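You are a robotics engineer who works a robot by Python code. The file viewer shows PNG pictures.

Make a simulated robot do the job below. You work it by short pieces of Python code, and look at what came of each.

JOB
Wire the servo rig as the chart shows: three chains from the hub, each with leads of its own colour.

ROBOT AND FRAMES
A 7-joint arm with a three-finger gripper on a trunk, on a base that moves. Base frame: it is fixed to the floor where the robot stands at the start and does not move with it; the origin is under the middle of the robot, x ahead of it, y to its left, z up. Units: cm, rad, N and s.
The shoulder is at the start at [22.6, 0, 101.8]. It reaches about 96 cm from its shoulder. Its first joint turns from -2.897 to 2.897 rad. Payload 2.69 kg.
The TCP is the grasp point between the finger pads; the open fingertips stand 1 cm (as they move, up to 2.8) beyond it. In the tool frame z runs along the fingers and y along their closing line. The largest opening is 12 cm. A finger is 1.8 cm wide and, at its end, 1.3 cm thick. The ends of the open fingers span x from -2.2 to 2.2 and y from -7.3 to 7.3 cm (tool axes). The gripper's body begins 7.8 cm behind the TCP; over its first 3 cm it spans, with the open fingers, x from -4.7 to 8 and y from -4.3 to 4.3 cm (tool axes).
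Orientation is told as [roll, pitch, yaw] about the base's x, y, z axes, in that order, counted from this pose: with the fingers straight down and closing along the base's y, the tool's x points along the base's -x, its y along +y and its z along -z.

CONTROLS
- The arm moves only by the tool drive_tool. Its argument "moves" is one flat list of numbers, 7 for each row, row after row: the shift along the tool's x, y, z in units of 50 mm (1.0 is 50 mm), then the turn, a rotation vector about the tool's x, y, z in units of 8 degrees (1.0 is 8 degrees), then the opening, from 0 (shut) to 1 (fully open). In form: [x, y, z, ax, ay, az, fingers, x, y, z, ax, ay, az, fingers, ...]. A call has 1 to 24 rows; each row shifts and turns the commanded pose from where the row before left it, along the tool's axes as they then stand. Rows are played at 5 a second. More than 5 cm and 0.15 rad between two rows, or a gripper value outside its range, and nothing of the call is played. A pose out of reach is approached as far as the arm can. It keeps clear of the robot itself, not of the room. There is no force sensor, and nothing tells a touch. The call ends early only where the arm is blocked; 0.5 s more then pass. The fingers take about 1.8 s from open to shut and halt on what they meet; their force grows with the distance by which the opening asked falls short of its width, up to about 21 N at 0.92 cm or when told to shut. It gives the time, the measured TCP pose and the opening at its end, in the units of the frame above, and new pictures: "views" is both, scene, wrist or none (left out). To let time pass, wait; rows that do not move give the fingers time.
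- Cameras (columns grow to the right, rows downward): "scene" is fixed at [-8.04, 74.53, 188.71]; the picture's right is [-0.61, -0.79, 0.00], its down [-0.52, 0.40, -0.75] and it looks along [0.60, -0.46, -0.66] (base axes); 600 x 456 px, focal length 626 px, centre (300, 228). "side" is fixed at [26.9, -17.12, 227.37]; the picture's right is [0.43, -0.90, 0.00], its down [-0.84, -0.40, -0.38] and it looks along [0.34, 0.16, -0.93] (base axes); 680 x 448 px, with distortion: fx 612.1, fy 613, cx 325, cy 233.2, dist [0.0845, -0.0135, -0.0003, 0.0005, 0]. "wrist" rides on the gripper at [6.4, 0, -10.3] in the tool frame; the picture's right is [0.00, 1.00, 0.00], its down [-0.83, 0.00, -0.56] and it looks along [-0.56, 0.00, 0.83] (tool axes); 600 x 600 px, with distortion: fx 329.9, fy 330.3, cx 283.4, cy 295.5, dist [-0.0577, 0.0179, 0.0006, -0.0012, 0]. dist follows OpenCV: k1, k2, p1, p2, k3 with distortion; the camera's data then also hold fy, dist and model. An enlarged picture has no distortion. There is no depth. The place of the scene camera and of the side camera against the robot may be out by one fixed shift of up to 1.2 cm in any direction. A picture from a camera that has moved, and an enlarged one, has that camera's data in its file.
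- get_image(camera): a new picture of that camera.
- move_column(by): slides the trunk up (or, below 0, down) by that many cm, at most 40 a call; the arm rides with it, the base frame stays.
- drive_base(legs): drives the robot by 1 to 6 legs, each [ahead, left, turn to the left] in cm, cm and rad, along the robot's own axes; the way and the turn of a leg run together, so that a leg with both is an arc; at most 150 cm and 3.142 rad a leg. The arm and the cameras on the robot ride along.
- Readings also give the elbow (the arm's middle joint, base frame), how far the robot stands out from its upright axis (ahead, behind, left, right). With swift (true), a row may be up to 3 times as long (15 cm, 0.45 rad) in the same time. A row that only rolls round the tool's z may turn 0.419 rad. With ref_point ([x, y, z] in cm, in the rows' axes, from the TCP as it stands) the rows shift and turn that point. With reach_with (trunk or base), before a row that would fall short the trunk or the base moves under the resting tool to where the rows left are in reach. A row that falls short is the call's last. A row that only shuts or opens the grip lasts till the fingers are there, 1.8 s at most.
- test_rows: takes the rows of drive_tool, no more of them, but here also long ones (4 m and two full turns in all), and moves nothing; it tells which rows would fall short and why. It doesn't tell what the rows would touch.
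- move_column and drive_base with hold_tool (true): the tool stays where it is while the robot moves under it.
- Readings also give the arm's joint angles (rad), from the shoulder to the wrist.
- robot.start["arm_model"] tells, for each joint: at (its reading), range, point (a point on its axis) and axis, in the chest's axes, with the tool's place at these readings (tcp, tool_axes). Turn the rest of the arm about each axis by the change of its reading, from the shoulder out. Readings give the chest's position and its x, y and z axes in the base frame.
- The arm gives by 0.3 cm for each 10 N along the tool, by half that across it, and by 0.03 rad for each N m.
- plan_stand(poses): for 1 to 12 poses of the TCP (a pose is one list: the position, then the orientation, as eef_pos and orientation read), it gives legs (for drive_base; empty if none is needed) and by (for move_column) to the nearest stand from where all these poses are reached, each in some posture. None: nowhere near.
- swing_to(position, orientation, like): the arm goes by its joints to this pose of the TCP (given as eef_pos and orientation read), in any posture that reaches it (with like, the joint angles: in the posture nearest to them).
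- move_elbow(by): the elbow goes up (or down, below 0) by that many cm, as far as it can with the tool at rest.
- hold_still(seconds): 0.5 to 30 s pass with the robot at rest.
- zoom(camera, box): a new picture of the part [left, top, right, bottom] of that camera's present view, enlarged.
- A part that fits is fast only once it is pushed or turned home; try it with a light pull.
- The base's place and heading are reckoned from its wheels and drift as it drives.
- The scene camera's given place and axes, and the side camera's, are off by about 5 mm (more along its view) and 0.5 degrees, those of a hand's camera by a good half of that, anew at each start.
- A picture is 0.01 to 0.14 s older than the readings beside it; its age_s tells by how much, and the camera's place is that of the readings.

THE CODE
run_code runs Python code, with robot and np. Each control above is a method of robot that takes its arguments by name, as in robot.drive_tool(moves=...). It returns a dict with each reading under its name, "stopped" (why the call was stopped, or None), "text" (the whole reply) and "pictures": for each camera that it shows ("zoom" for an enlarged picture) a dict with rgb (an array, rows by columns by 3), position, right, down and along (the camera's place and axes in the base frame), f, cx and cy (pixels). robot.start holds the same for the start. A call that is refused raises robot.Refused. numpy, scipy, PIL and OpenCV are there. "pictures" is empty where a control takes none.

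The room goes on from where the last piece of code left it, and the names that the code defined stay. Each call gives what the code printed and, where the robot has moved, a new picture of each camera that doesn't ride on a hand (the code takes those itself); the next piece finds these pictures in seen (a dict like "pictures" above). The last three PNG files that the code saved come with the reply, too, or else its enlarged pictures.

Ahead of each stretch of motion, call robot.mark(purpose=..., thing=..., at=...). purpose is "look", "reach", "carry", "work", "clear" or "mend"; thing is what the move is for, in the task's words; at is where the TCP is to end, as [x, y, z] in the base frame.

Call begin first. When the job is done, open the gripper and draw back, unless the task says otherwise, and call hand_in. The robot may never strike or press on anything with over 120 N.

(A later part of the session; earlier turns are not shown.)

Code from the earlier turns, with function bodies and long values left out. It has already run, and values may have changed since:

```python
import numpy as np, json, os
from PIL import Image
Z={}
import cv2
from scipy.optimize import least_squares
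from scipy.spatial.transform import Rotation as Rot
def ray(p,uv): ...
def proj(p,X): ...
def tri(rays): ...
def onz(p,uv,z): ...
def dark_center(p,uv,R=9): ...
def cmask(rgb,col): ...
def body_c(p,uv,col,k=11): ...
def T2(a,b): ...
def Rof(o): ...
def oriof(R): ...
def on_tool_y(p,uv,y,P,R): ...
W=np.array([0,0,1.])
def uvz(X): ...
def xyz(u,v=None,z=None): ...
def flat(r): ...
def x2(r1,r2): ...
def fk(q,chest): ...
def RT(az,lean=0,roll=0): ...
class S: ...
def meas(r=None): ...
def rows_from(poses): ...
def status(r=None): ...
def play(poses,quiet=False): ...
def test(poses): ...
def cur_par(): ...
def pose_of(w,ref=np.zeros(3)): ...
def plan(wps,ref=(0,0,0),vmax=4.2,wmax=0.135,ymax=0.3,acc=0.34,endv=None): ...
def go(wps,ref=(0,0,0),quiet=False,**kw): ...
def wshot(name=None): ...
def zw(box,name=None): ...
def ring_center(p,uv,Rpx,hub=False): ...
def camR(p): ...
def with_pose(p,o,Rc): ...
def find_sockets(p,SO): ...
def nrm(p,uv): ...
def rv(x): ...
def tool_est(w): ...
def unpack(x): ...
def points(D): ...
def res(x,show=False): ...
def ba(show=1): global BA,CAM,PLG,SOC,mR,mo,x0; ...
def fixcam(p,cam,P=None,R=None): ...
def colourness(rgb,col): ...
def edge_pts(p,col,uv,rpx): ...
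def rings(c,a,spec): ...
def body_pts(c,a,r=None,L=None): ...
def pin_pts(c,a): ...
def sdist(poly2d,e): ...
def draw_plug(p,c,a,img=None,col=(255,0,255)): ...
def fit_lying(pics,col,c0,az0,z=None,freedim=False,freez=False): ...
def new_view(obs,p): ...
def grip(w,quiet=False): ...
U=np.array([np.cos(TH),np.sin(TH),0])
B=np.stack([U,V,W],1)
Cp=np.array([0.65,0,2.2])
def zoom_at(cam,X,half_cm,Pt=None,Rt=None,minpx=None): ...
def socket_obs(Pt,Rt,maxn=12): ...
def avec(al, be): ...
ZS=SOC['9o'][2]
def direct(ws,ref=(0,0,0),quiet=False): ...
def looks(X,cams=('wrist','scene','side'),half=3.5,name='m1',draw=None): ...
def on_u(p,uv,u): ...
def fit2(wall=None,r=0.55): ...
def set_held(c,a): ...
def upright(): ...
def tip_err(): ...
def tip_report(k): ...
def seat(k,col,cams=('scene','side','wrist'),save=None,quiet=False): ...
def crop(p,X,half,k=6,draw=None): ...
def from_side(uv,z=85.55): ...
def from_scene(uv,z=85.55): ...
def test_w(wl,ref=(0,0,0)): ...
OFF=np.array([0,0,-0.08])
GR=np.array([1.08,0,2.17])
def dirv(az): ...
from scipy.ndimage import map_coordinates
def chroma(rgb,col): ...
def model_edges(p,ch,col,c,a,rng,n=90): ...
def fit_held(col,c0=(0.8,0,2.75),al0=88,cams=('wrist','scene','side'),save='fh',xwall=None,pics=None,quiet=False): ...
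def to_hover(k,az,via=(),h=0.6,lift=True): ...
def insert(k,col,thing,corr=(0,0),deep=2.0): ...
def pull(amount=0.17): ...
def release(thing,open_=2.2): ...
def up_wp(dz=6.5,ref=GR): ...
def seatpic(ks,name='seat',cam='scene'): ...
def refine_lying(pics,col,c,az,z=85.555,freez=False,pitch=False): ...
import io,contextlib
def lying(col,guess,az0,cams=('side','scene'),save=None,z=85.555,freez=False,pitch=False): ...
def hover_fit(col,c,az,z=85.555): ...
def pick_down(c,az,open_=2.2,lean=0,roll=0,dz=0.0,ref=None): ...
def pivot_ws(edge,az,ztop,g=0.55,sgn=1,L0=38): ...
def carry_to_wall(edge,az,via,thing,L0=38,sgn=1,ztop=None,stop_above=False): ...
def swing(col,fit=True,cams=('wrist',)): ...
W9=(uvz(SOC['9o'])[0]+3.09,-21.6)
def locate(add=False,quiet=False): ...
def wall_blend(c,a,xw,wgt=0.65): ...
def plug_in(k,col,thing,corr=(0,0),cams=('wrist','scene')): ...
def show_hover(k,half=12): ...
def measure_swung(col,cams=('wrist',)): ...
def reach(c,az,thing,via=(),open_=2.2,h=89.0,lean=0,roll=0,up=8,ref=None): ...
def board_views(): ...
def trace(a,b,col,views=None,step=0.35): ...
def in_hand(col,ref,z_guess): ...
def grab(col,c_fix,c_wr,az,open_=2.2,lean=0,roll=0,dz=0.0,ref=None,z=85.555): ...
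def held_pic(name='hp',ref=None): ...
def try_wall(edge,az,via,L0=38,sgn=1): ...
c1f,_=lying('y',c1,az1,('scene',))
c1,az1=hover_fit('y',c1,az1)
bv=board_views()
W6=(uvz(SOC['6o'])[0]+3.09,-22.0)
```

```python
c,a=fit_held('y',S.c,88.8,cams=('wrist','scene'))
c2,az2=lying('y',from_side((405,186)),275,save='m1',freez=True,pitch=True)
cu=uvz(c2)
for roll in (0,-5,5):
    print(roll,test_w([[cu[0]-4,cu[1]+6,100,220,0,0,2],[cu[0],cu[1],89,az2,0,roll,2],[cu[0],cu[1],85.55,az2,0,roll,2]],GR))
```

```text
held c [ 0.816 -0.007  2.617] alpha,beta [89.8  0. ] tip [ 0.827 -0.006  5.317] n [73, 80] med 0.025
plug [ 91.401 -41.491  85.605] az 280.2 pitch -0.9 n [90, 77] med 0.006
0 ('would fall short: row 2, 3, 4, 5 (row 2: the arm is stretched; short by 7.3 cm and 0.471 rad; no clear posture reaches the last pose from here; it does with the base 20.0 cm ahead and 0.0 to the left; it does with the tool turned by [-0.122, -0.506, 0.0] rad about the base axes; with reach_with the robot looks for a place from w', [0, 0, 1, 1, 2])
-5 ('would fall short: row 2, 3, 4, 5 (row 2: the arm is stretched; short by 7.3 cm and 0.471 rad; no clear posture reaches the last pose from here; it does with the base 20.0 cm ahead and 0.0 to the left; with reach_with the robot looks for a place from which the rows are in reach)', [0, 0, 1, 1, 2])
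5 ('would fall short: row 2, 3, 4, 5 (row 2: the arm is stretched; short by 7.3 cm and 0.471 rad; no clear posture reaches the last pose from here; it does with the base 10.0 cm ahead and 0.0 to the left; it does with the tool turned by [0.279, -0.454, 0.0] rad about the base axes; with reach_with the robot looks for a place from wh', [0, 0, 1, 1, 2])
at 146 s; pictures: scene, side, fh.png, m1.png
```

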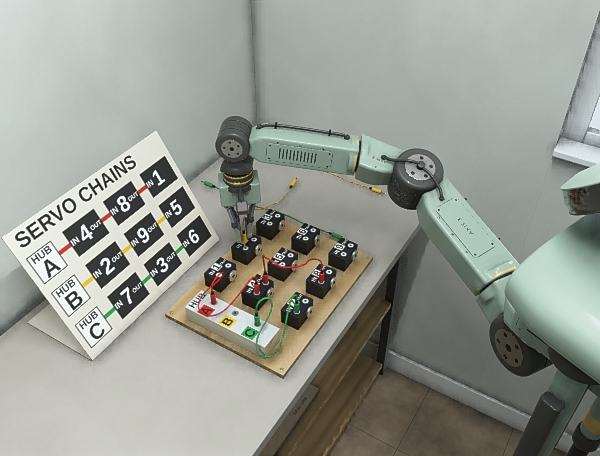

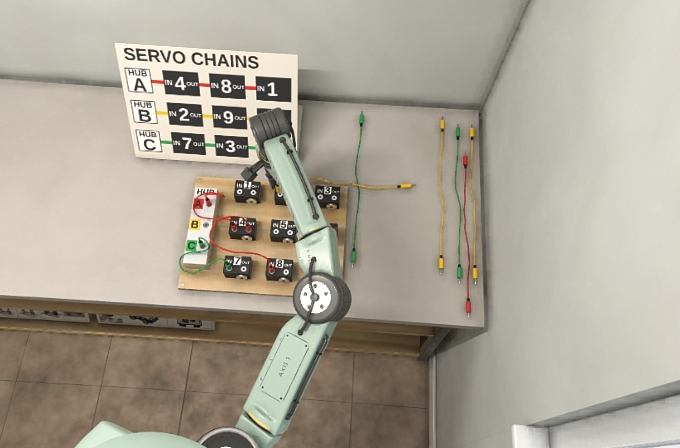

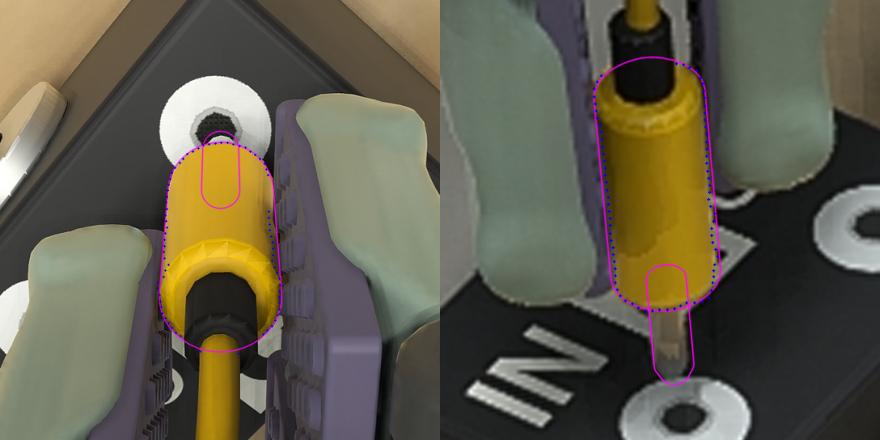

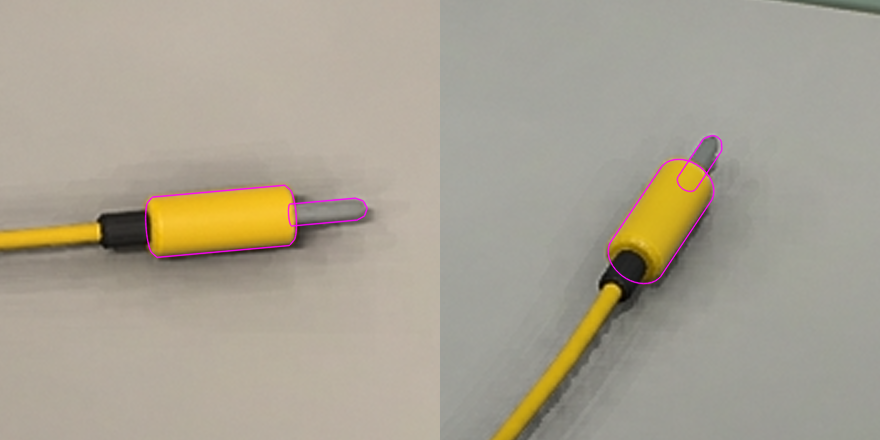

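```python
set_held(c,a);tip_report('2i')
def plug_in(k,col,thing,corr=(0,0),cams=('wrist','scene')):
    lean,roll=upright();e=tip_err();n=np.linalg.norm(e[:2])
    ec=e.copy();ec[:2]*=1 if n<0.06 else (0.06+0.55*(n-0.06))/n      # part of a large error relaxes by itself
    s=uvz(SOC[k])-ec;s[:2]+=corr;az=S.par[3];deep=2.0
    h0=(S.Pt+S.Rt@S.tip-SOC[k])[2]
    S.ins=dict(s=s,az=az,lean=lean,roll=roll,k=k,e=e,h=-deep)
    robot.mark(purpose='work',thing=thing,at=list(SOC[k]+[0,0,4.0]))
    hs=[h for h in (0.7,0.25,-0.2,-0.8,-1.45) if h<h0-0.1]+[-deep]
    direct([[s[0],s[1],s[2]+h,az,lean,roll,0] for h in hs],S.tip,quiet=True)
    locate();tip_report(k)
    S.ins['lag']=lag=(S.Pt+S.Rt@S.tip-S.P-S.R@S.tip)[2]-e[2]
    c,a=fit_held(col,S.c,np.degrees(np.arctan2(S.a[2],S.a[0])),cams=cams)
    sh=uvz(S.Pt+S.Rt@(c+a*1.3)-SOC[k]);print('lag',round(lag,2),'shoulder over socket',sh)
    if lag>0.3 and sh[2]<0.3 and np.abs(sh[:2]).max()<0.25: return pull()<0.08
    print('NOT SURE');return False
print(plug_in('2i','y','yellow lead: plug into servo 2 IN'))
```

```text
tip - socket [-0.014  0.121  0.669] axis [ 0.001 -0.017 -1.   ]
locate ['1o', '5i', '5o', '3i', '3o'] true-cmd [0.021 0.088 0.587] rot [-0.015  0.079 -0.217] maxres 0.003
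tip - socket [ 0.033 -0.025 -1.487] axis [-0.001  0.005 -1.   ]
held c [ 0.84  -0.014  2.556] alpha,beta [89.8  0.3] tip [0.849 0.001 5.256] n [76, 80] med 0.032
lag 0.51 shoulder over socket [ 0.019 -0.016 -0.027]
pull: hand rose 0.018 lag -0.15
True
at 148 s; pictures: scene, side, fh.png
```

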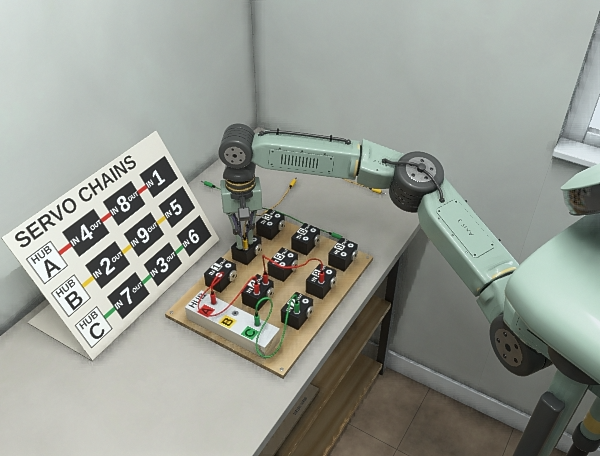

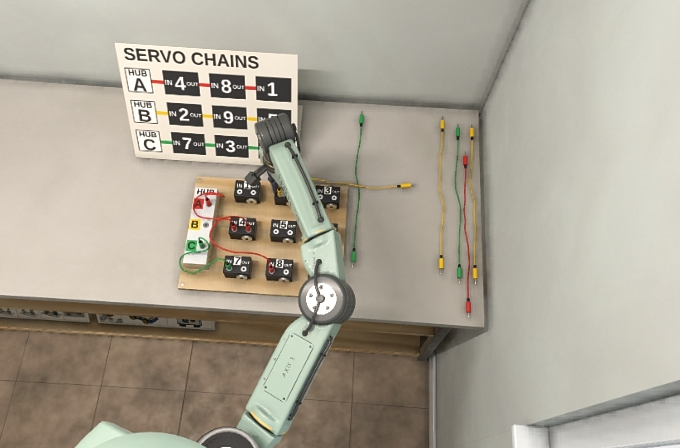

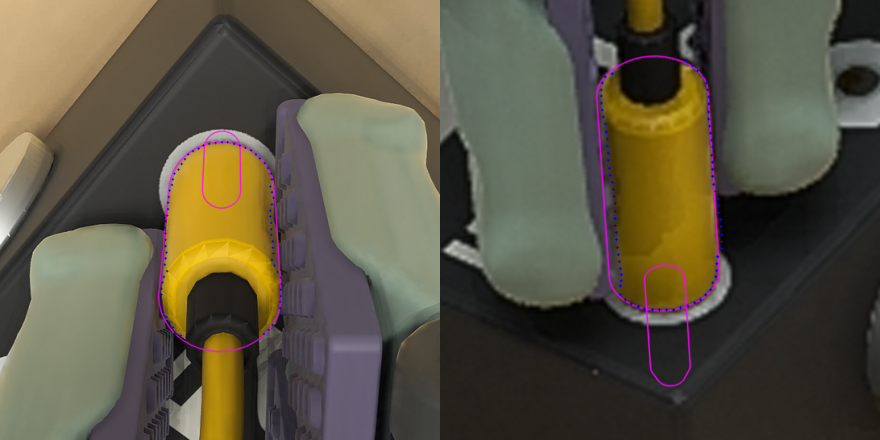

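```python
def test_shift(wl,du,ref):
    return test_w([[w[0]-du]+list(w[1:]) for w in wl],ref)[0][:220]
for du in (7,9,11):
    print(du)
    print(' free',test_shift([[88,-30,100,220,0,0,2],[91.4,-41.5,89,280,0,0,2],[91.4,-41.5,85.55,280,0,0,2]],du,GR))
    print(' W9  ',test_shift([[84,-10,101,130,0,0,0],[70.5,-21.6,91.3,180,38,0,0],[68.2,-21.6,92.4,180,22,0,0],[68.2,-21.6,92.4,180,0,0,0],[64.5,-23.4,92,135,0,0,0],[64.5,-13.4,92,135,0,0,0],[64.5,-3.4,92,135,0,0,0],[75,7,92,100,0,0,0]],du,Cp))
    print(' picks',test_shift([[84,-10,101,130,0,0,0],[60.5,-56.6,85.55,180,0,0,0],[69,-58,85.55,180,0,0,0],[66,-52,115,180,25,0,0],[86,-48,85.55,300,0,0,0]],du,GR))
```

```text
7
 free every row is in reach
 W9   every row is in reach
 picks every row is in reach
9
 free every row is in reach
 W9   every row is in reach
 picks every row is in reach
11
 free every row is in reach
 W9   every row is in reach
 picks every row is in reach
at 148 s; pictures: scene, side
```

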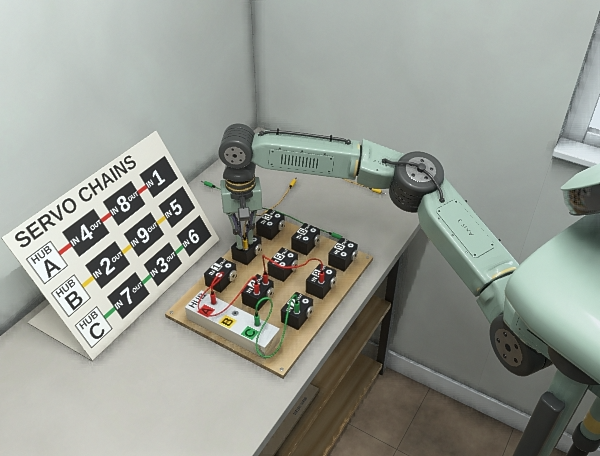

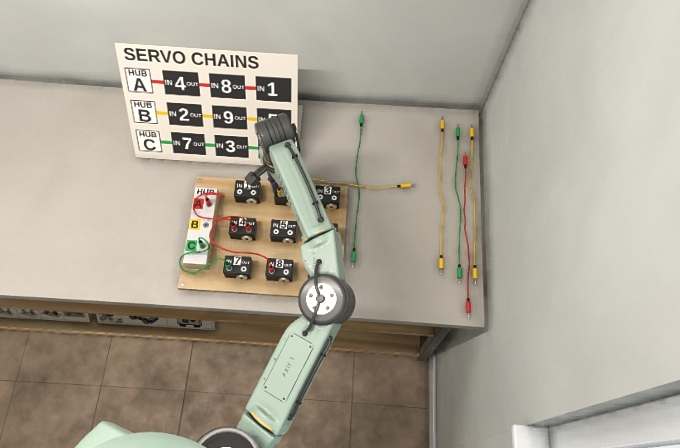

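```python
release('yellow lead in servo 2 IN')
robot.mark(purpose='reach',thing='yellow lead, second plug',at=list(c2+[0,0,2.2]))
wps=[up_wp(8),[82,-24,101,205,0,0,2.2],[80,-38,97,276,0,0,2.2]]
poses,_=plan(wps,GR,wmax=0.148,vmax=4.6);tt=test(poses[-24:]);print(len(poses),tt)
assert 'every row' in tt
go(wps,GR,wmax=0.148,vmax=4.6);locate()
Pb,Rb=S.Pt.copy(),S.Rt.copy()
r=robot.drive_base(legs=[[float(9*U[0]),float(9*U[1]),0.0]]);print(r['text'])
S.last=r
```

```text
21 every row is in reach
rows 21
t 153.7 uvz [ 79.756 -36.934  99.27 ] err [-0.131 -0.008  0.1  ] rot err [ 0.057 -0.172 -0.29 ] grip 2.18 q [0.529, 1.878, -1.492, 0.836, 1.756, -1.831, -1.703] elbow [ 45.315 -32.765 113.   ] chest [12.57, 0.03, 101.69] stopped None
locate ['6i', '2o', '5i', '5o'] true-cmd [-0.088 -0.047  0.141] rot [ 0.079 -0.153 -0.313] maxres 0.003
t: 155.1
eef_pos: [96.31, -2.57, 99.28]
orientation: [-0.001, -0.001, 2.043]
grip_width: 2.18
joint angles: [0.527, 1.878, -1.494, 0.834, 1.754, -1.831, -1.702]
elbow: [62.53, -11.1, 113.07]
trunk travel left (down, up): [-59.4, 1.9]
robot x, y, heading: [8.57, 3.13, 0.0]
stands out: [92.8, 30.6, 30.6, 30.6]
chest position: [21.08, 3.23, 101.73]
chest axes: [[1.0, -0.0008, -0.0003], [0.0008, 1.0, 0.0], [0.0003, 0.0, 1.0]]
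at 155 s; pictures: scene, side, 760_zoom.png, 761_zoom.png, 762_zoom.png
```

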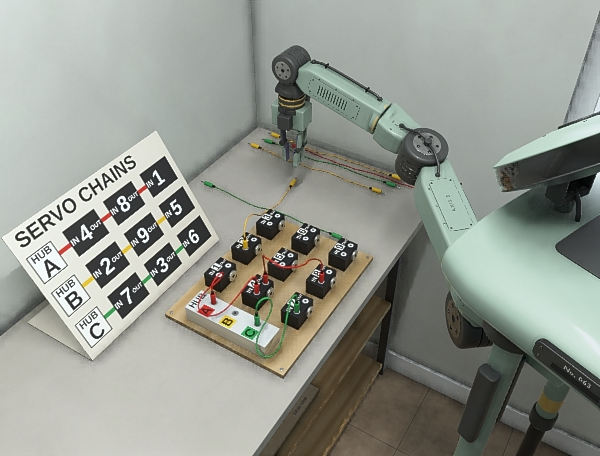

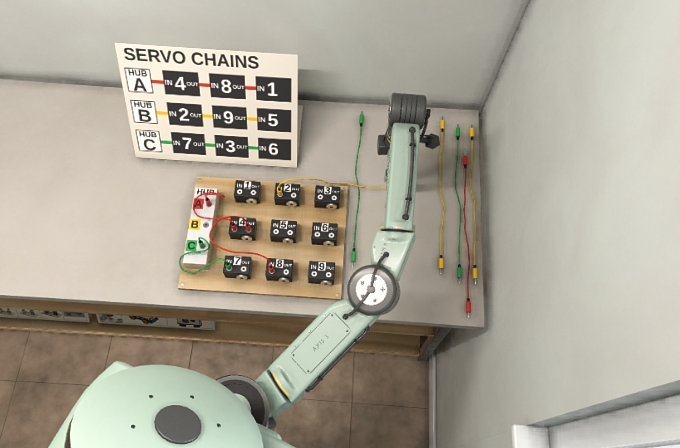

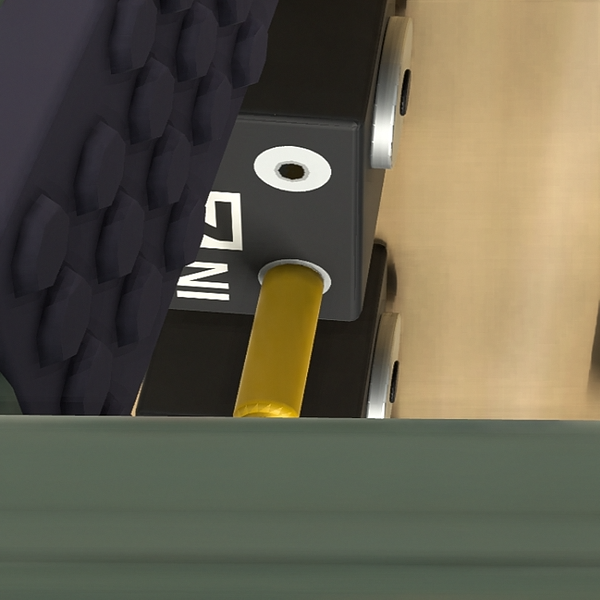

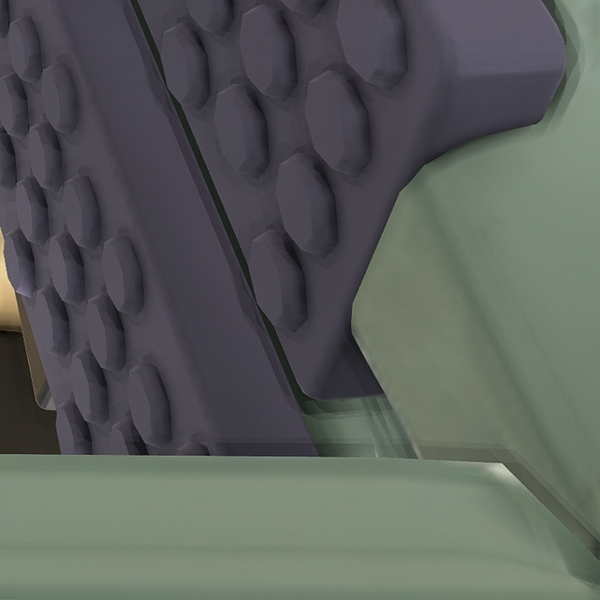

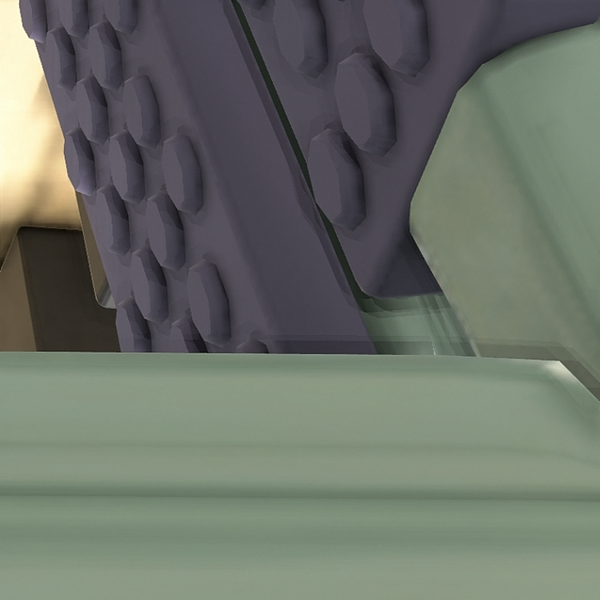

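```python
Pold=S.P.copy();S.P=Pold+9.1*U+(Pb-Pold-OFF)
locate();print('true shift',uvz(S.Pt-Pb),np.degrees(Rot.from_matrix(S.Rt@Rb.T).as_rotvec()))
S.P=Pold+(S.Pt-Pb)*[1,1,0];S.par[:3]=uvz(S.P);locate()
c2,az2=lying('y',c2,az2,('scene',))
cu=uvz(c2)
go([[cu[0],cu[1],89,az2,0,0,2.2]],GR)
c2f=c2.copy();c2,az2=hover_fit('y',c2,az2)
seatpic(['2i'])
```

```text
locate ['3i', '2o', '9i', '9o'] true-cmd [ 0.02  -0.069 -0.067] rot [ 0.091 -0.045 -0.161] maxres 0.002
true shift [ 9.12  -0.069  0.013] [-0.091 -0.06  -0.152]
locate ['3i', '2o', '9i', '9o'] true-cmd [-0.059 -0.042  0.1  ] rot [ 0.028 -0.146 -0.214] maxres 0.003
plug [ 91.563 -41.487  85.555] az 279.8 pitch 0.0 n [77] med 0.013
rows 5
t 156.5 uvz [ 91.338 -40.417  91.31 ] err [-0.041  0.005  0.14 ] rot err [ 0.115 -0.057  0.022] grip 2.18 q [0.461, 1.754, -1.524, 0.675, 1.651, -1.742, -1.885] elbow [ 57.202 -31.864 108.4  ] chest [21.11, 3.25, 101.74] stopped None
locate [] true-cmd [ 0.    0.   -0.08] rot [0. 0. 0.] maxres None
plug [ 91.842 -41.586  85.555] az 261.8 pitch 0.0 n [35] med 0.04
wrist - fixed [ 0.279 -0.099  0.   ] -18.0
at 156 s; pictures: scene, side, hv.png, seat.png
```

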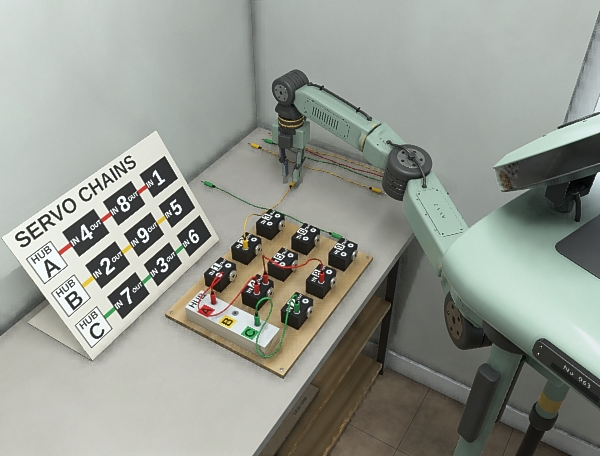

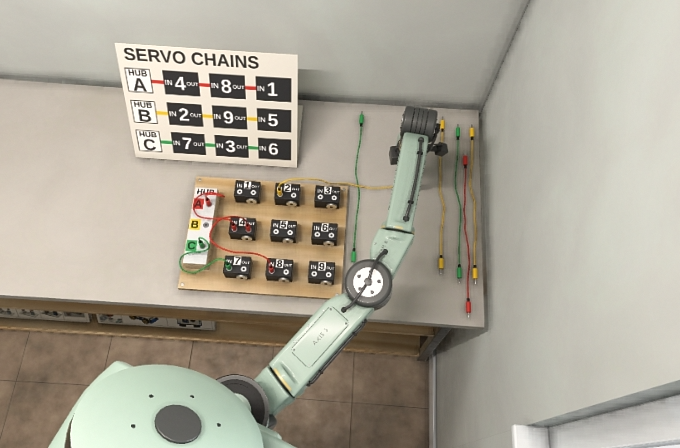

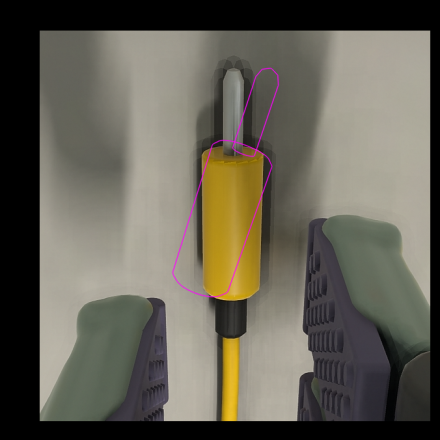

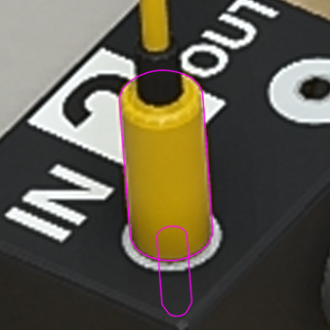

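```python
def refine_lying(pics,col,c,az,z=85.555,freez=False,pitch=False):
    chs=[chroma(p['rgb'],col) for p in pics];x=np.r_[c[:2],np.radians(az),z,0];xi=x.copy()
    def mk(x): return np.array([x[0],x[1],x[3] if freez else z]),B@np.array([np.cos(x[2])*np.cos(x[4]),np.sin(x[2])*np.cos(x[4]),np.sin(x[4])])
    for rng,fs in ((0.5,0.15),(0.25,0.06),(0.12,0.03),(0.07,0.015)):
        c,a=mk(x);E=[model_edges(p,ch,col,c,a,rng) for p,ch in zip(pics,chs)]
        def f(x):
            pts=body_pts(*mk(x),0.55)
            return np.concatenate([sdist(proj(p,pts),e)*((c-p['position'])@p['along'])/p['f'] for p,e in zip(pics,E) if len(e)>=12]+[(x-xi)*[.02,.02,.02,.02,0.02 if pitch else 50]])
        x=least_squares(f,x,loss='cauchy' ,f_scale=fs).x if pitch else np.r_[least_squares(lambda y:f(np.r_[y,0]),x[:4],loss='cauchy',f_scale=fs).x,0]
    c,a=mk(x);S.fitq=(max(len(e) for e in E),np.median(np.abs(f(x))))
    print('plug',uvz(c),'az',round(np.degrees(x[2]),1),'pitch',round(np.degrees(x[4]),1),'n',[len(e) for e in E],'med',S.fitq[1].round(3))
    return c,a,np.degrees(x[2])
def lying(col,guess,az0,cams=('side','scene'),save=None,z=85.555,freez=False,pitch=False,coarse=None):
    pics=[]
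    for cam in cams:
        p=zoom_at(cam,guess,3.5,S.Pt,S.Rt)
        if p is not None: pics.append(fixcam(p,cam,S.Pt,S.Rt))
    c,az=guess,az0
    if coarse or (coarse is None and len(cams)>1):
        with contextlib.redirect_stdout(io.StringIO()): c,a,az=fit_lying(pics,col,guess,az0,z=z)
        az=az0+(az-az0+90)%180-90
    c,a,az=refine_lying(pics,col,c,az,z,freez,pitch)
    if save:
        ims=[]
        for p in pics:
            s=p['f']/((c-p['position'])@p['along'])
            ims.append(cv2.resize(crop(p,c,4,max(1,55/s),lambda q,im:draw_plug(q,c,a,im)),(440,440),interpolation=cv2.INTER_AREA))
        Image.fromarray(np.concatenate(ims,1)).save(save+'.png')
    return c,az
def in_hand(col,ref,z_guess):
    c0=S.Pt+S.Rt@ref;c0[2]=z_guess;az0=S.par[3]+(0 if ref[0]>0 else 180)
    with contextlib.redirect_stdout(io.StringIO()): c,az=lying(col,c0,az0,('wrist',),save='hv',z=z_guess)
    assert S.fitq[0]>=55 and S.fitq[1]<0.035 and abs(az-az0)<6,('bad fit',S.fitq,az)
    return c,az
c2,az2=hover_fit('y',c2f,279.8)
assert S.fitq[0]>60 and abs(az2-279.8)<3
grab('y',c2f,c2,az2)
```

```text
locate [] true-cmd [ 0.    0.   -0.08] rot [0. 0. 0.] maxres None
plug [ 91.616 -41.559  85.555] az 280.2 pitch 0.0 n [84] med 0.019
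wrist - fixed [ 0.053 -0.073  0.   ] 0.4
plug - grip point [-0.093 -0.049 -0.613] az 279.9 ez 0.18
t 158.4 uvz [ 91.27  -40.455  87.66 ] err [-0.041  0.052  0.148] rot err [ 0.115 -0.057  0.229] grip 1.07 q [0.492, 1.721, -1.571, 0.744, 1.672, -1.681, -1.854] elbow [ 56.212 -33.016 106.69 ] chest [21.11, 3.21, 101.53] stopped None
at 158 s; pictures: scene, side, hv.png, hp.png
```

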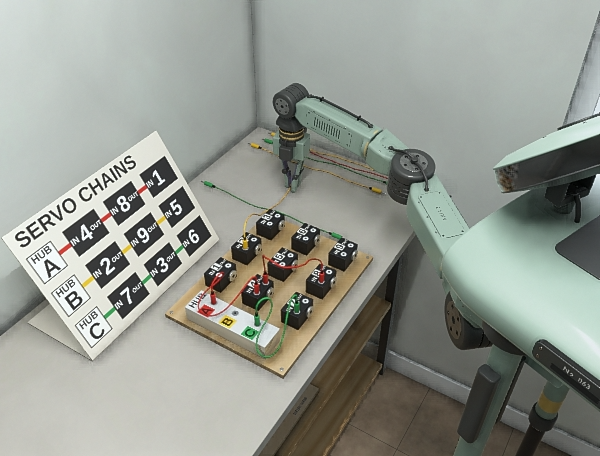

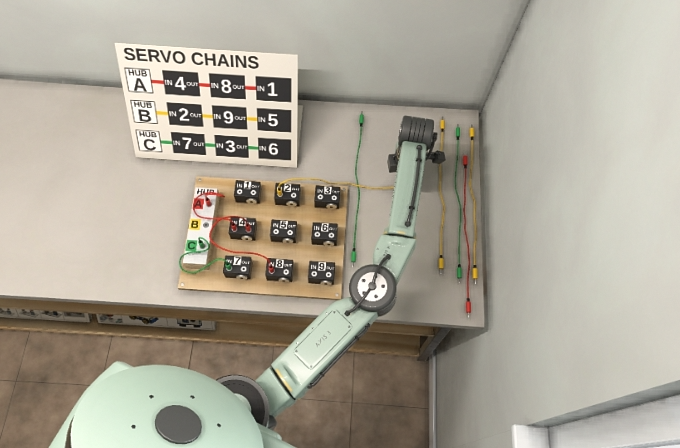

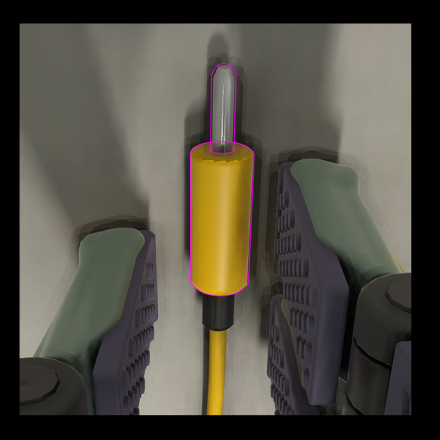

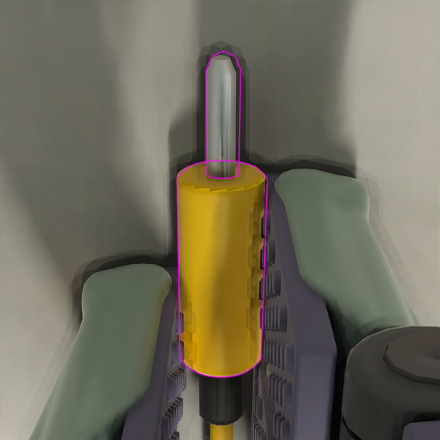

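```python
carry_to_wall(W6,180,[(86,-36,96,250,10),(80,-27,100,200,28)],'yellow lead, second plug to hub B',stop_above=True)
LK=looks(xyz(82,-18,94),('wrist','scene','side'),half=13)
```

```text
rows 16
t 162.1 uvz [ 80.002 -22.124  96.54 ] err [ 0.051 -0.124  0.115] rot err [-0.012 -0.274 -0.161] grip 1.07 q [1.155, 1.869, -1.335, 2.164, 1.492, -1.084, 0.787] elbow [ 35.314 -42.545 112.94 ] chest [21.14, 3.25, 101.74] stopped None
locate ['2o'] true-cmd [0.044 0.002 0.101] rot [-0.024 -0.054  0.061] maxres 0.001
at 162 s; pictures: scene, side, m1.png
```

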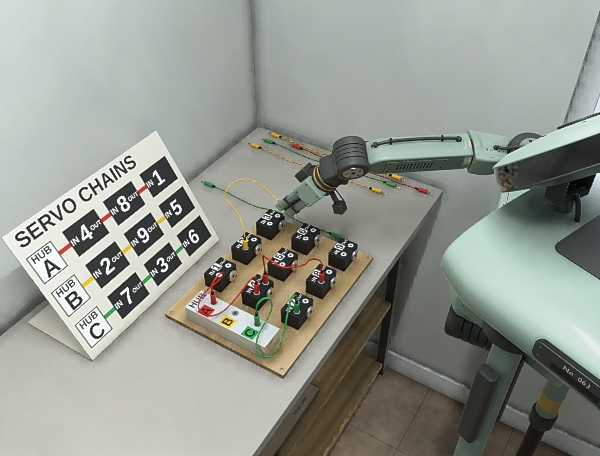

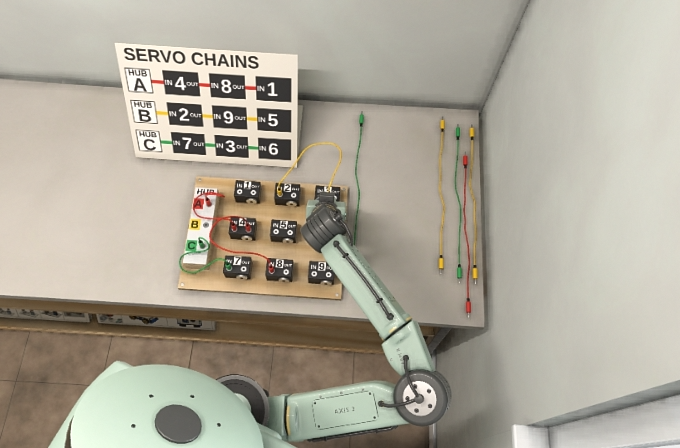

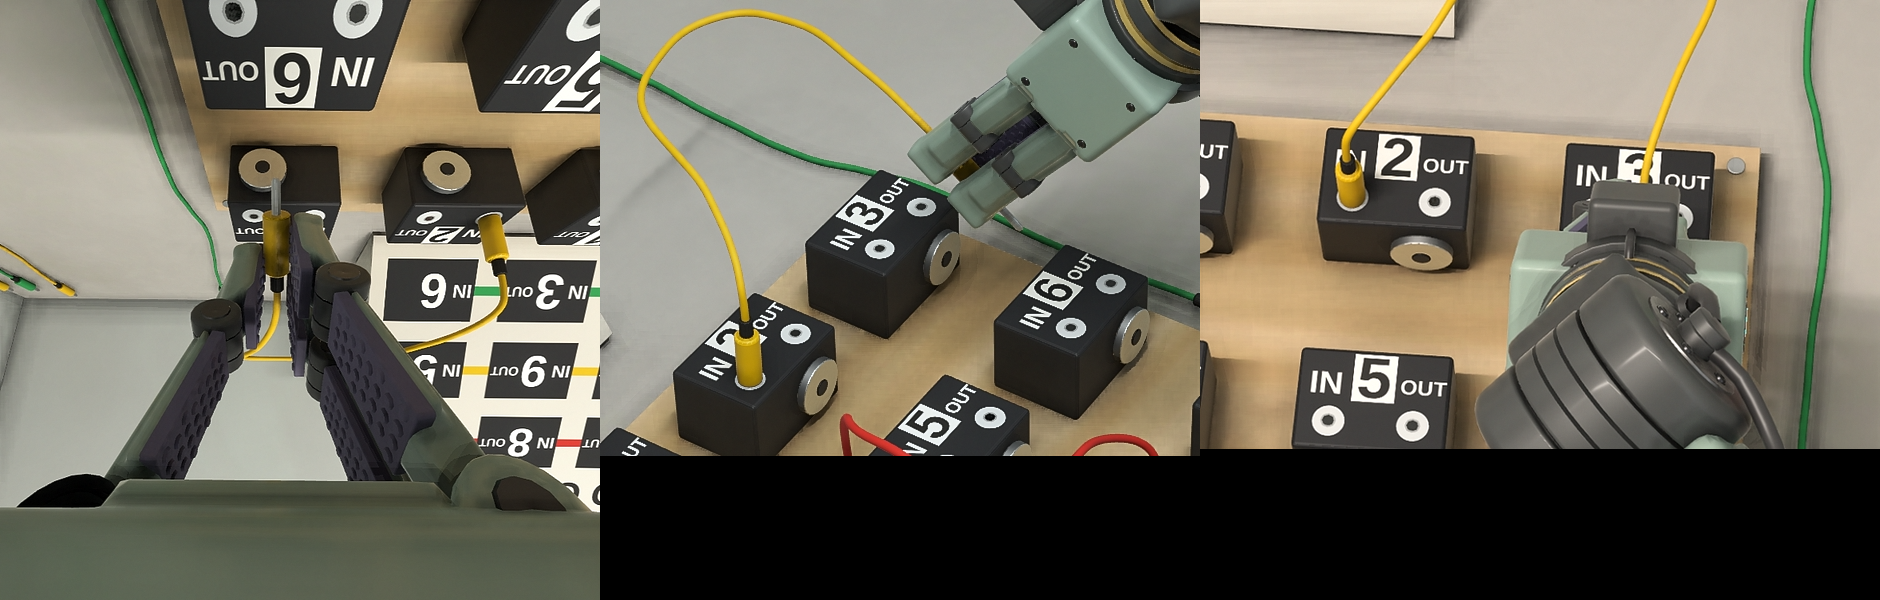

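```python
swing('y',fit=False);measure_swung('y')
robot.mark(purpose='carry',thing='yellow lead, second plug to hub B',at=list(SOC['B']+[0,0,6]))
s=uvz(SOC['B'])
to_hover('B',112,via=[(79,-14,ZS+7.5,160),(77.5,1,ZS+9.5,125),(s[0],s[1],ZS+5,112)],h=0.5)
show_hover('B')
```

```text
t 164.9 uvz [ 78.918 -21.879  94.68 ] err [0.133 0.123 0.1  ] rot err [-0.058 -0.401 -0.32 ] grip 1.07 q [0.806, 1.918, -1.45, 1.693, 1.927, -1.637, 0.545] elbow [ 46.521 -38.04  114.27 ] chest [21.14, 3.28, 101.84] stopped None
locate ['6i', '6o', '5i', '5o', '2o'] true-cmd [ 0.05  -0.004  0.199] rot [-0.029 -0.201 -0.558] maxres 0.005
pin by wall [0.935 0.012 5.165]
held c [ 0.683 -0.004  2.963] alpha,beta [87.   0.4] tip [0.824 0.013 5.659] n [46] med 0.017
mono x 0.799 wall x 0.955 -> c [ 0.766 -0.005  2.759] tip [0.908 0.012 5.456]
rows 13
t 168.1 uvz [75.282  6.341 96.28 ] err [-0.004 -0.132  0.013] rot err [ 0.019  0.001 -0.348] grip 1.07 q [0.262, 1.969, -1.414, 1.787, 1.963, -1.669, 2.379] elbow [ 59.019 -24.999 116.11 ] chest [21.13, 3.27, 101.83] stopped None
locate ['7o', '8o', '2o', '9i', '9o'] true-cmd [-0.08  -0.095  0.129] rot [-0.078  0.017 -0.48 ] maxres 0.017
tip - socket [-0.081 -0.094  0.709] axis [-0.001  0.004 -1.   ]
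at 168 s; pictures: scene, side, fh.png, m1.png
```

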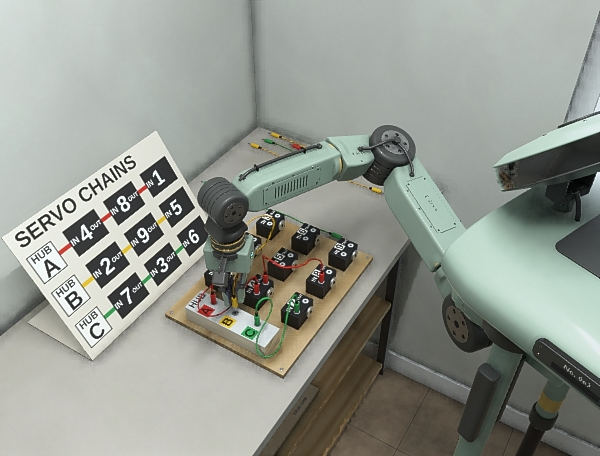

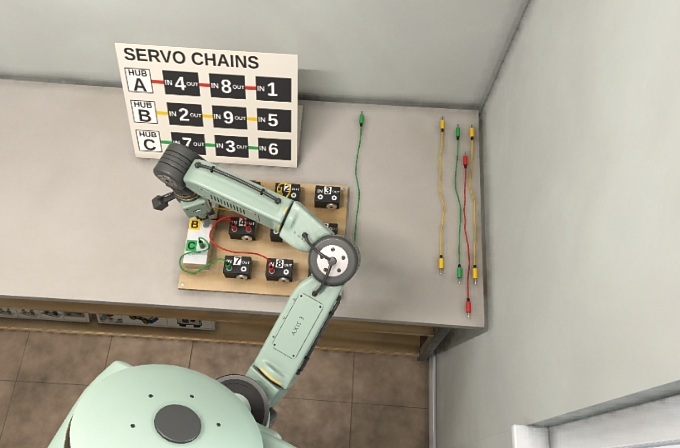

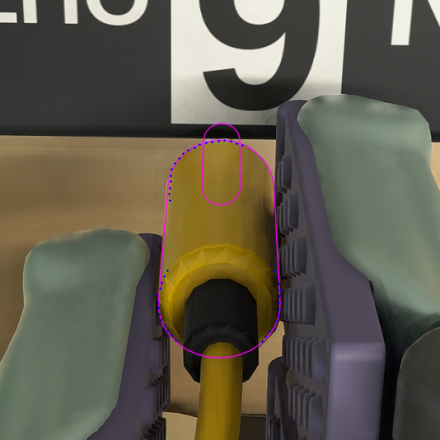

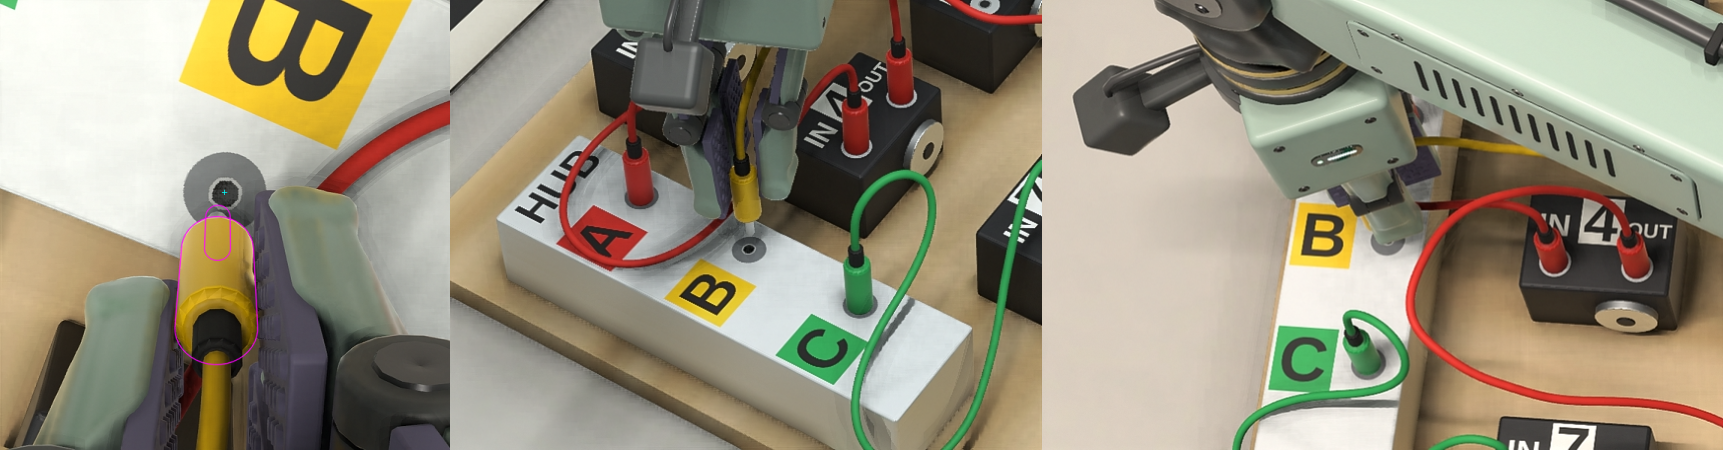

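```python
S.P=S.P+[0,0,0.17];S.par[2]+=0.17;S.par[3]-=0.35;S.R=RT(*S.par[3:6])   # bookkeeping after the base's move
locate()
c,a=fit_held('y',S.c,87.5,cams=('wrist','scene'));set_held(c,a);tip_report('B')
assert np.abs(S.tip-[0.92,0,5.35]).max()<0.2
print(plug_in('B','y','yellow lead: plug into hub B',corr=(0.02,0)))
```

```text
locate ['7o', '8o', '2o', '9i', '9o'] true-cmd [-0.081 -0.095 -0.04 ] rot [-0.098  0.01  -0.836] maxres 0.018
held c [0.834 0.013 2.654] alpha,beta [89.3  0.4] tip [0.867 0.034 5.354] n [37, 78] med 0.018
tip - socket [-0.047 -0.118  0.813] axis [ 0.016 -0.033 -0.999]
locate ['7o', '8o', '9i'] true-cmd [-0.073 -0.075  0.276] rot [ 0.094  0.098 -0.263] maxres 0.008
tip - socket [-0.004  0.001 -1.682] axis [-0.004  0.    -1.   ]
held c [ 0.949 -0.015  2.284] alpha,beta [90.1  0.6] tip [0.945 0.012 4.984] n [44, 78] med 0.012
lag 0.32 shoulder over socket [-0.056  0.087  0.087]
pull: hand rose 0.137 lag -0.03
False
at 170 s; pictures: scene, side, fh.png
```

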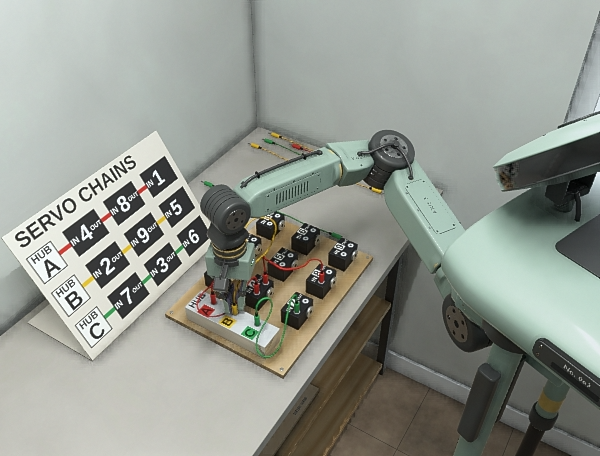

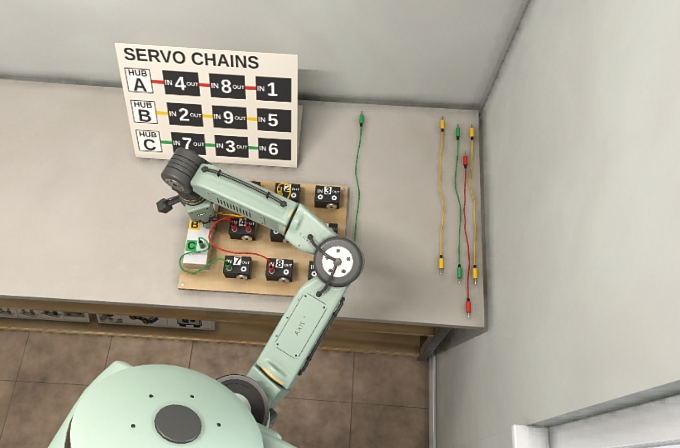

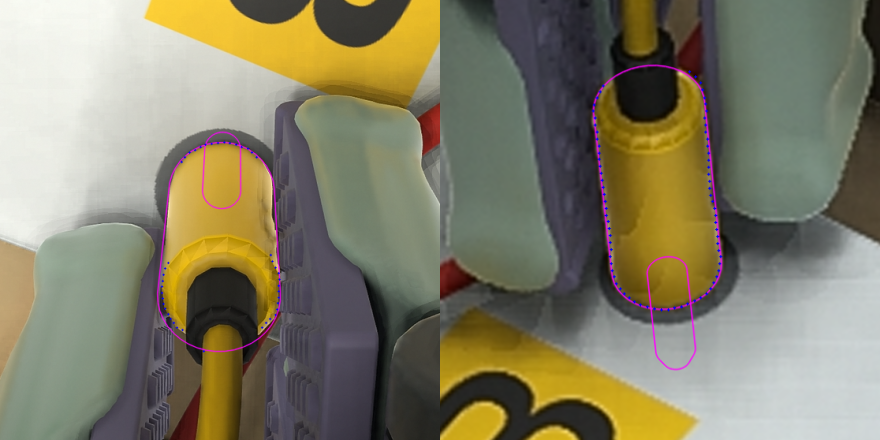

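```python
S.par[3]+=0.7;S.R=RT(*S.par[3:6]);S.ins['az']+=0.7
before=S.pics
X=SOC['B']+[0,0,1.3]
pn=fixcam(zoom_at('scene',X,2.4),'scene')
ims=[cv2.resize(crop(p,X,2.2,4,lambda q,im:draw_plug(q,X,-W,im)),(500,500)) for p in (before[1],pn)]
Image.fromarray(np.concatenate(ims,1)).save('a.png')
def shift_between(p0,p1,box):
    """image shift (px of p0) of the patch box=[x0,y0,x1,y1] of p0, found in p1"""
    k=p0['f']/p1['f'];M=np.array([[k,0,p0['cx']-k*p1['cx']],[0,k,p0['cy']-k*p1['cy']]])
    g0=cv2.cvtColor(p0['rgb'],cv2.COLOR_RGB2GRAY).astype(np.float32);g1=cv2.warpAffine(cv2.cvtColor(p1['rgb'],cv2.COLOR_RGB2GRAY).astype(np.float32),M,g0.shape[::-1])
    x0,y0,x1,y1=box;m=12
    r=cv2.matchTemplate(g1[y0-m:y1+m,x0-m:x1+m],g0[y0:y1,x0:x1],cv2.TM_CCOEFF_NORMED);j,i=np.unravel_index(r.argmax(),r.shape)
    sub=lambda a,b,c:0.5*(a-c)/(a-2*b+c)
    return i-m+sub(*r[j,i-1:i+2]),j-m+sub(*r[j-1:j+2,i]),r.max()
c=proj(before[1],X).astype(int)
print('plug in scene',shift_between(before[1],pn,[c[0]-14,c[1]-40,c[0]+14,c[1]+10]),'px per cm of height',np.linalg.norm(proj(before[1],X+W)-proj(before[1],X)))
print('finger in scene',shift_between(before[1],pn,[c[0]+22,c[1]-50,c[0]+70,c[1]+15]))
```

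```text
plug in scene (np.float64(-0.08570429682731628), np.float64(0.7283279895782471), np.float32(0.98612356)) px per cm of height 19.778251829482848
finger in scene (np.float64(0.028304271399974823), np.float64(0.4958389103412628), np.float32(0.9830692))
at 170 s; pictures: a.png
```

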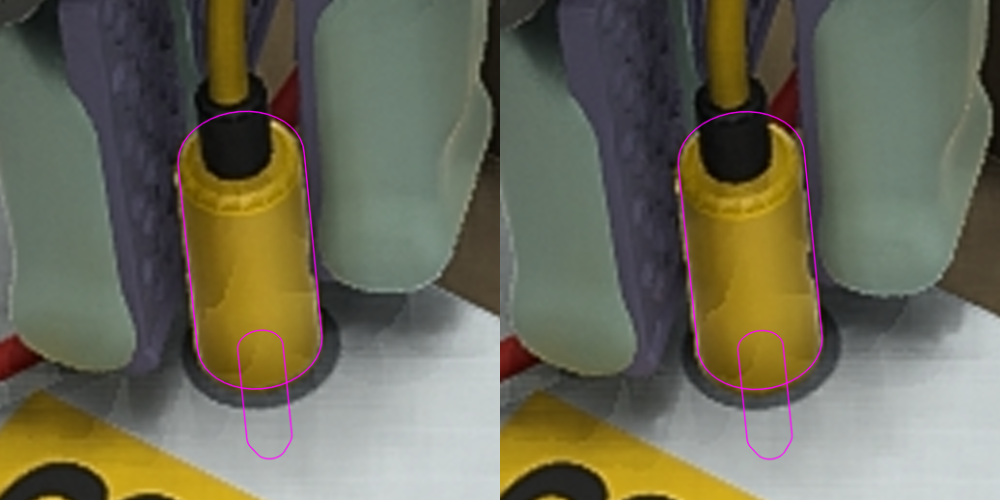

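```python
RES=0.025
def ortho(p,cu,cv,hu,hv):
    us=np.arange(-hu,hu+1e-6,RES);vs=np.arange(-hv,hv+1e-6,RES)
    g=np.stack(np.meshgrid(cu-us,cv-vs,indexing='ij'),-1).reshape(-1,2)
    X=np.c_[g,np.full(len(g),ZS)]@B.T;uv=proj(p,X);H,Wd=p['rgb'].shape[:2]
    if ((X-p['position'])@p['along']).min()<1 or uv.min()<0 or uv[:,0].max()>Wd-1 or uv[:,1].max()>H-1: return None
    gr=cv2.cvtColor(p['rgb'],cv2.COLOR_RGB2GRAY).astype(np.float32)
    k=p['f']/np.linalg.norm(X[len(X)//2]-p['position'])*RES
    if k>1.2: gr=cv2.GaussianBlur(gr,(0,0),0.45*k)
    return map_coordinates(gr,[uv[:,1],uv[:,0]],order=1).reshape(len(us),len(vs)).astype(np.float32)
ZS=SOC['5i'][2]
LM={}
refs=[fixcam(Z[n],'side') for n in ('s1','s2','s3','s4')]
def addlm(name,cu,cv,hu,hv):
    for p in refs:
        o=ortho(p,cu,cv,hu,hv)
        if o is not None: LM[name]=(cu,cv,hu,hv,o);return
    print('none',name)
for n in range(1,10):
    s=uvz(SOC[f'{n}i'])
    addlm(f'd{n}',s[0]+1.98,s[1]-1.7,0.95,1.0);addlm(f'I{n}',s[0]+1.65,s[1]+0.25,0.65,0.8);addlm(f'O{n}',s[0]+1.65,s[1]-3.65,0.55,0.95)
for k in 'ABC':
    s=uvz(SOC[k]);addlm('L'+k,s[0],s[1]+2.55,1.15,1.15)
s=uvz(SOC['A']);addlm('HUB',s[0]+3.0,s[1]+1.2,0.9,2.2)
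Image.fromarray(np.concatenate([cv2.resize(LM[k][4],(120,120)) for k in ('d1','I1','O1','d8','I8','O8','LA','LB','HUB')],1).clip(0,255).astype(np.uint8)).save('a.png')
def match_lm(p,name,m=0.5):
    cu,cv,hu,hv,T=LM[name];o=ortho(p,cu,cv,hu+m,hv+m)
    if o is None: return None
    r=cv2.matchTemplate(cv2.GaussianBlur(o,(0,0),1.2),cv2.GaussianBlur(T,(0,0),0.8),cv2.TM_CCOEFF_NORMED);j,i=np.unravel_index(r.argmax(),r.shape)
    if r.max()<0.9 or min(i,j)<1 or j>r.shape[0]-2 or i>r.shape[1]-2: return None
    sub=lambda a,b,c:0.5*(a-c)/(a-2*b+c)
    dj=j+sub(*r[j-1:j+2,i])-(r.shape[0]-1)/2;di=i+sub(*r[j,i-1:i+2])-(r.shape[1]-1)/2
    return proj(p,xyz(cu-dj*RES,cv-di*RES,ZS))
PTS=dict(SOC);PTS.update({k:xyz(v[0],v[1],ZS) for k,v in LM.items()})
USED=['7i','C','8i','4o','4i','A','2i','B']
def wrist_tiles(Pt,Rt,maxz=7):
    base=fixcam(robot.start['pictures']['wrist'],'wrist',Pt,Rt);tiles=[]
    for k in sorted(PTS,key=lambda k:np.linalg.norm(PTS[k]-base['position'])):
        d=PTS[k]-base['position'];z=d@base['along']
        if z<2 or np.linalg.norm(d)>2.0*z or k in USED: continue
        uv=proj(base,PTS[k])
        if not(8<uv[0]<592 and 8<uv[1]<470): continue
        if any((lambda q:70<q[0]<530 and 70<q[1]<530)(proj(fixcam(t,'wrist',Pt,Rt),PTS[k])) for t in tiles): continue
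        tiles.append(zoom_at('wrist',PTS[k],6,Pt,Rt))
        if len(tiles)>=maxz: break
    return tiles
def locate(add=False,quiet=False):
    P0,R0_=S.P+OFF,S.R;tiles=wrist_tiles(P0,R0_);x=np.zeros(6)
    for it in range(2):
        P=P0+x[:3];R=R0_@rv(x[3:]);obs=[];done=set(USED)
        for t in tiles:
            q=fixcam(t,'wrist',P,R)
            for k,c in find_sockets(q,{k:v for k,v in SOC.items() if k not in done}).items(): done.add(k);obs.append((t,k,c))
            for k in LM:
                if k in done: continue
                d=PTS[k]-q['position']
                if -d[2]/np.linalg.norm(d)<0.3: continue
                c=match_lm(q,k,0.7 if it==0 else 0.3)
                if c is not None: done.add(k);obs.append((t,k,c))
        def f(x):
            P=P0+x[:3];R=R0_@rv(x[3:]);o=P+R@mo;Rc=R@mR;r=[]
            for p,k,c in obs:
                d=Rc.T@(PTS[k]-o);r.extend((d[:2]/d[2]-nrm(p,c))*d[2]/0.01)
            return np.r_[r,x[:3]/[0.2,0.2,0.35],x[3:]/0.005]
        while True:
            x=least_squares(f,x,loss='soft_l1',f_scale=2).x
            rr=np.abs(f(x)[:2*len(obs)]*0.01).reshape(-1,2).max(1) if obs else np.zeros(0)
            if len(obs) and rr.max()>0.05: obs.pop(int(rr.argmax()))
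            else: break
    P=P0+x[:3];R=R0_@rv(x[3:])
    if not quiet: print('locate',' '.join(k for _,k,_ in obs),'| true-cmd',uvz(P-S.P),'rot',np.degrees(x[3:]),'maxres',rr.max().round(3) if len(obs) else None)
    S.Pt,S.Rt=P,R;S.nobs=len(obs)
    return P,R
locate();tip_report('B');print(S.ins)
```

```text
locate LB LC LA 7o d7 O7 I8 I2 | true-cmd [-0.097 -0.035 -0.034] rot [-0.48  -0.165  0.42 ] maxres 0.007
tip - socket [ 0.032  0.038 -1.508] axis [ 0.008 -0.    -1.   ]
{'s': array([75.111,  7.129, 90.233]), 'az': np.float64(112.35000000000001), 'lean': np.float64(0.7137407610174917), 'roll': np.float64(0.5373293334698236), 'k': 'B', 'e': array([-0.085, -0.095, -0.04 ]), 'h': -2.0, 'lag': np.float64(0.3177399971873891)}
at 170 s; pictures: a.png
```

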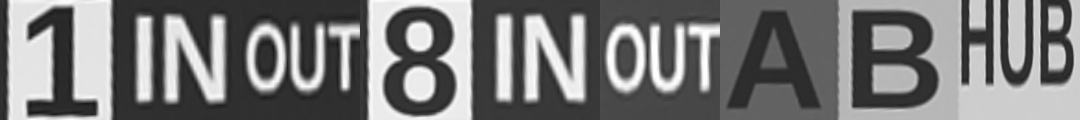

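```python
z0=S.Pt[2];w=S.par.copy();w[2]+=0.2
direct([w],quiet=True);locate();print('hand rose',S.Pt[2]-z0)
```

```text
locate LB LC LA 7o d7 O7 I8 I2 | true-cmd [-0.096 -0.033 -0.229] rot [-0.453 -0.176  0.42 ] maxres 0.007
hand rose 0.0045493534661318336
at 170 s; pictures: scene, side, 899_zoom.png, 900_zoom.png, 901_zoom.png
```

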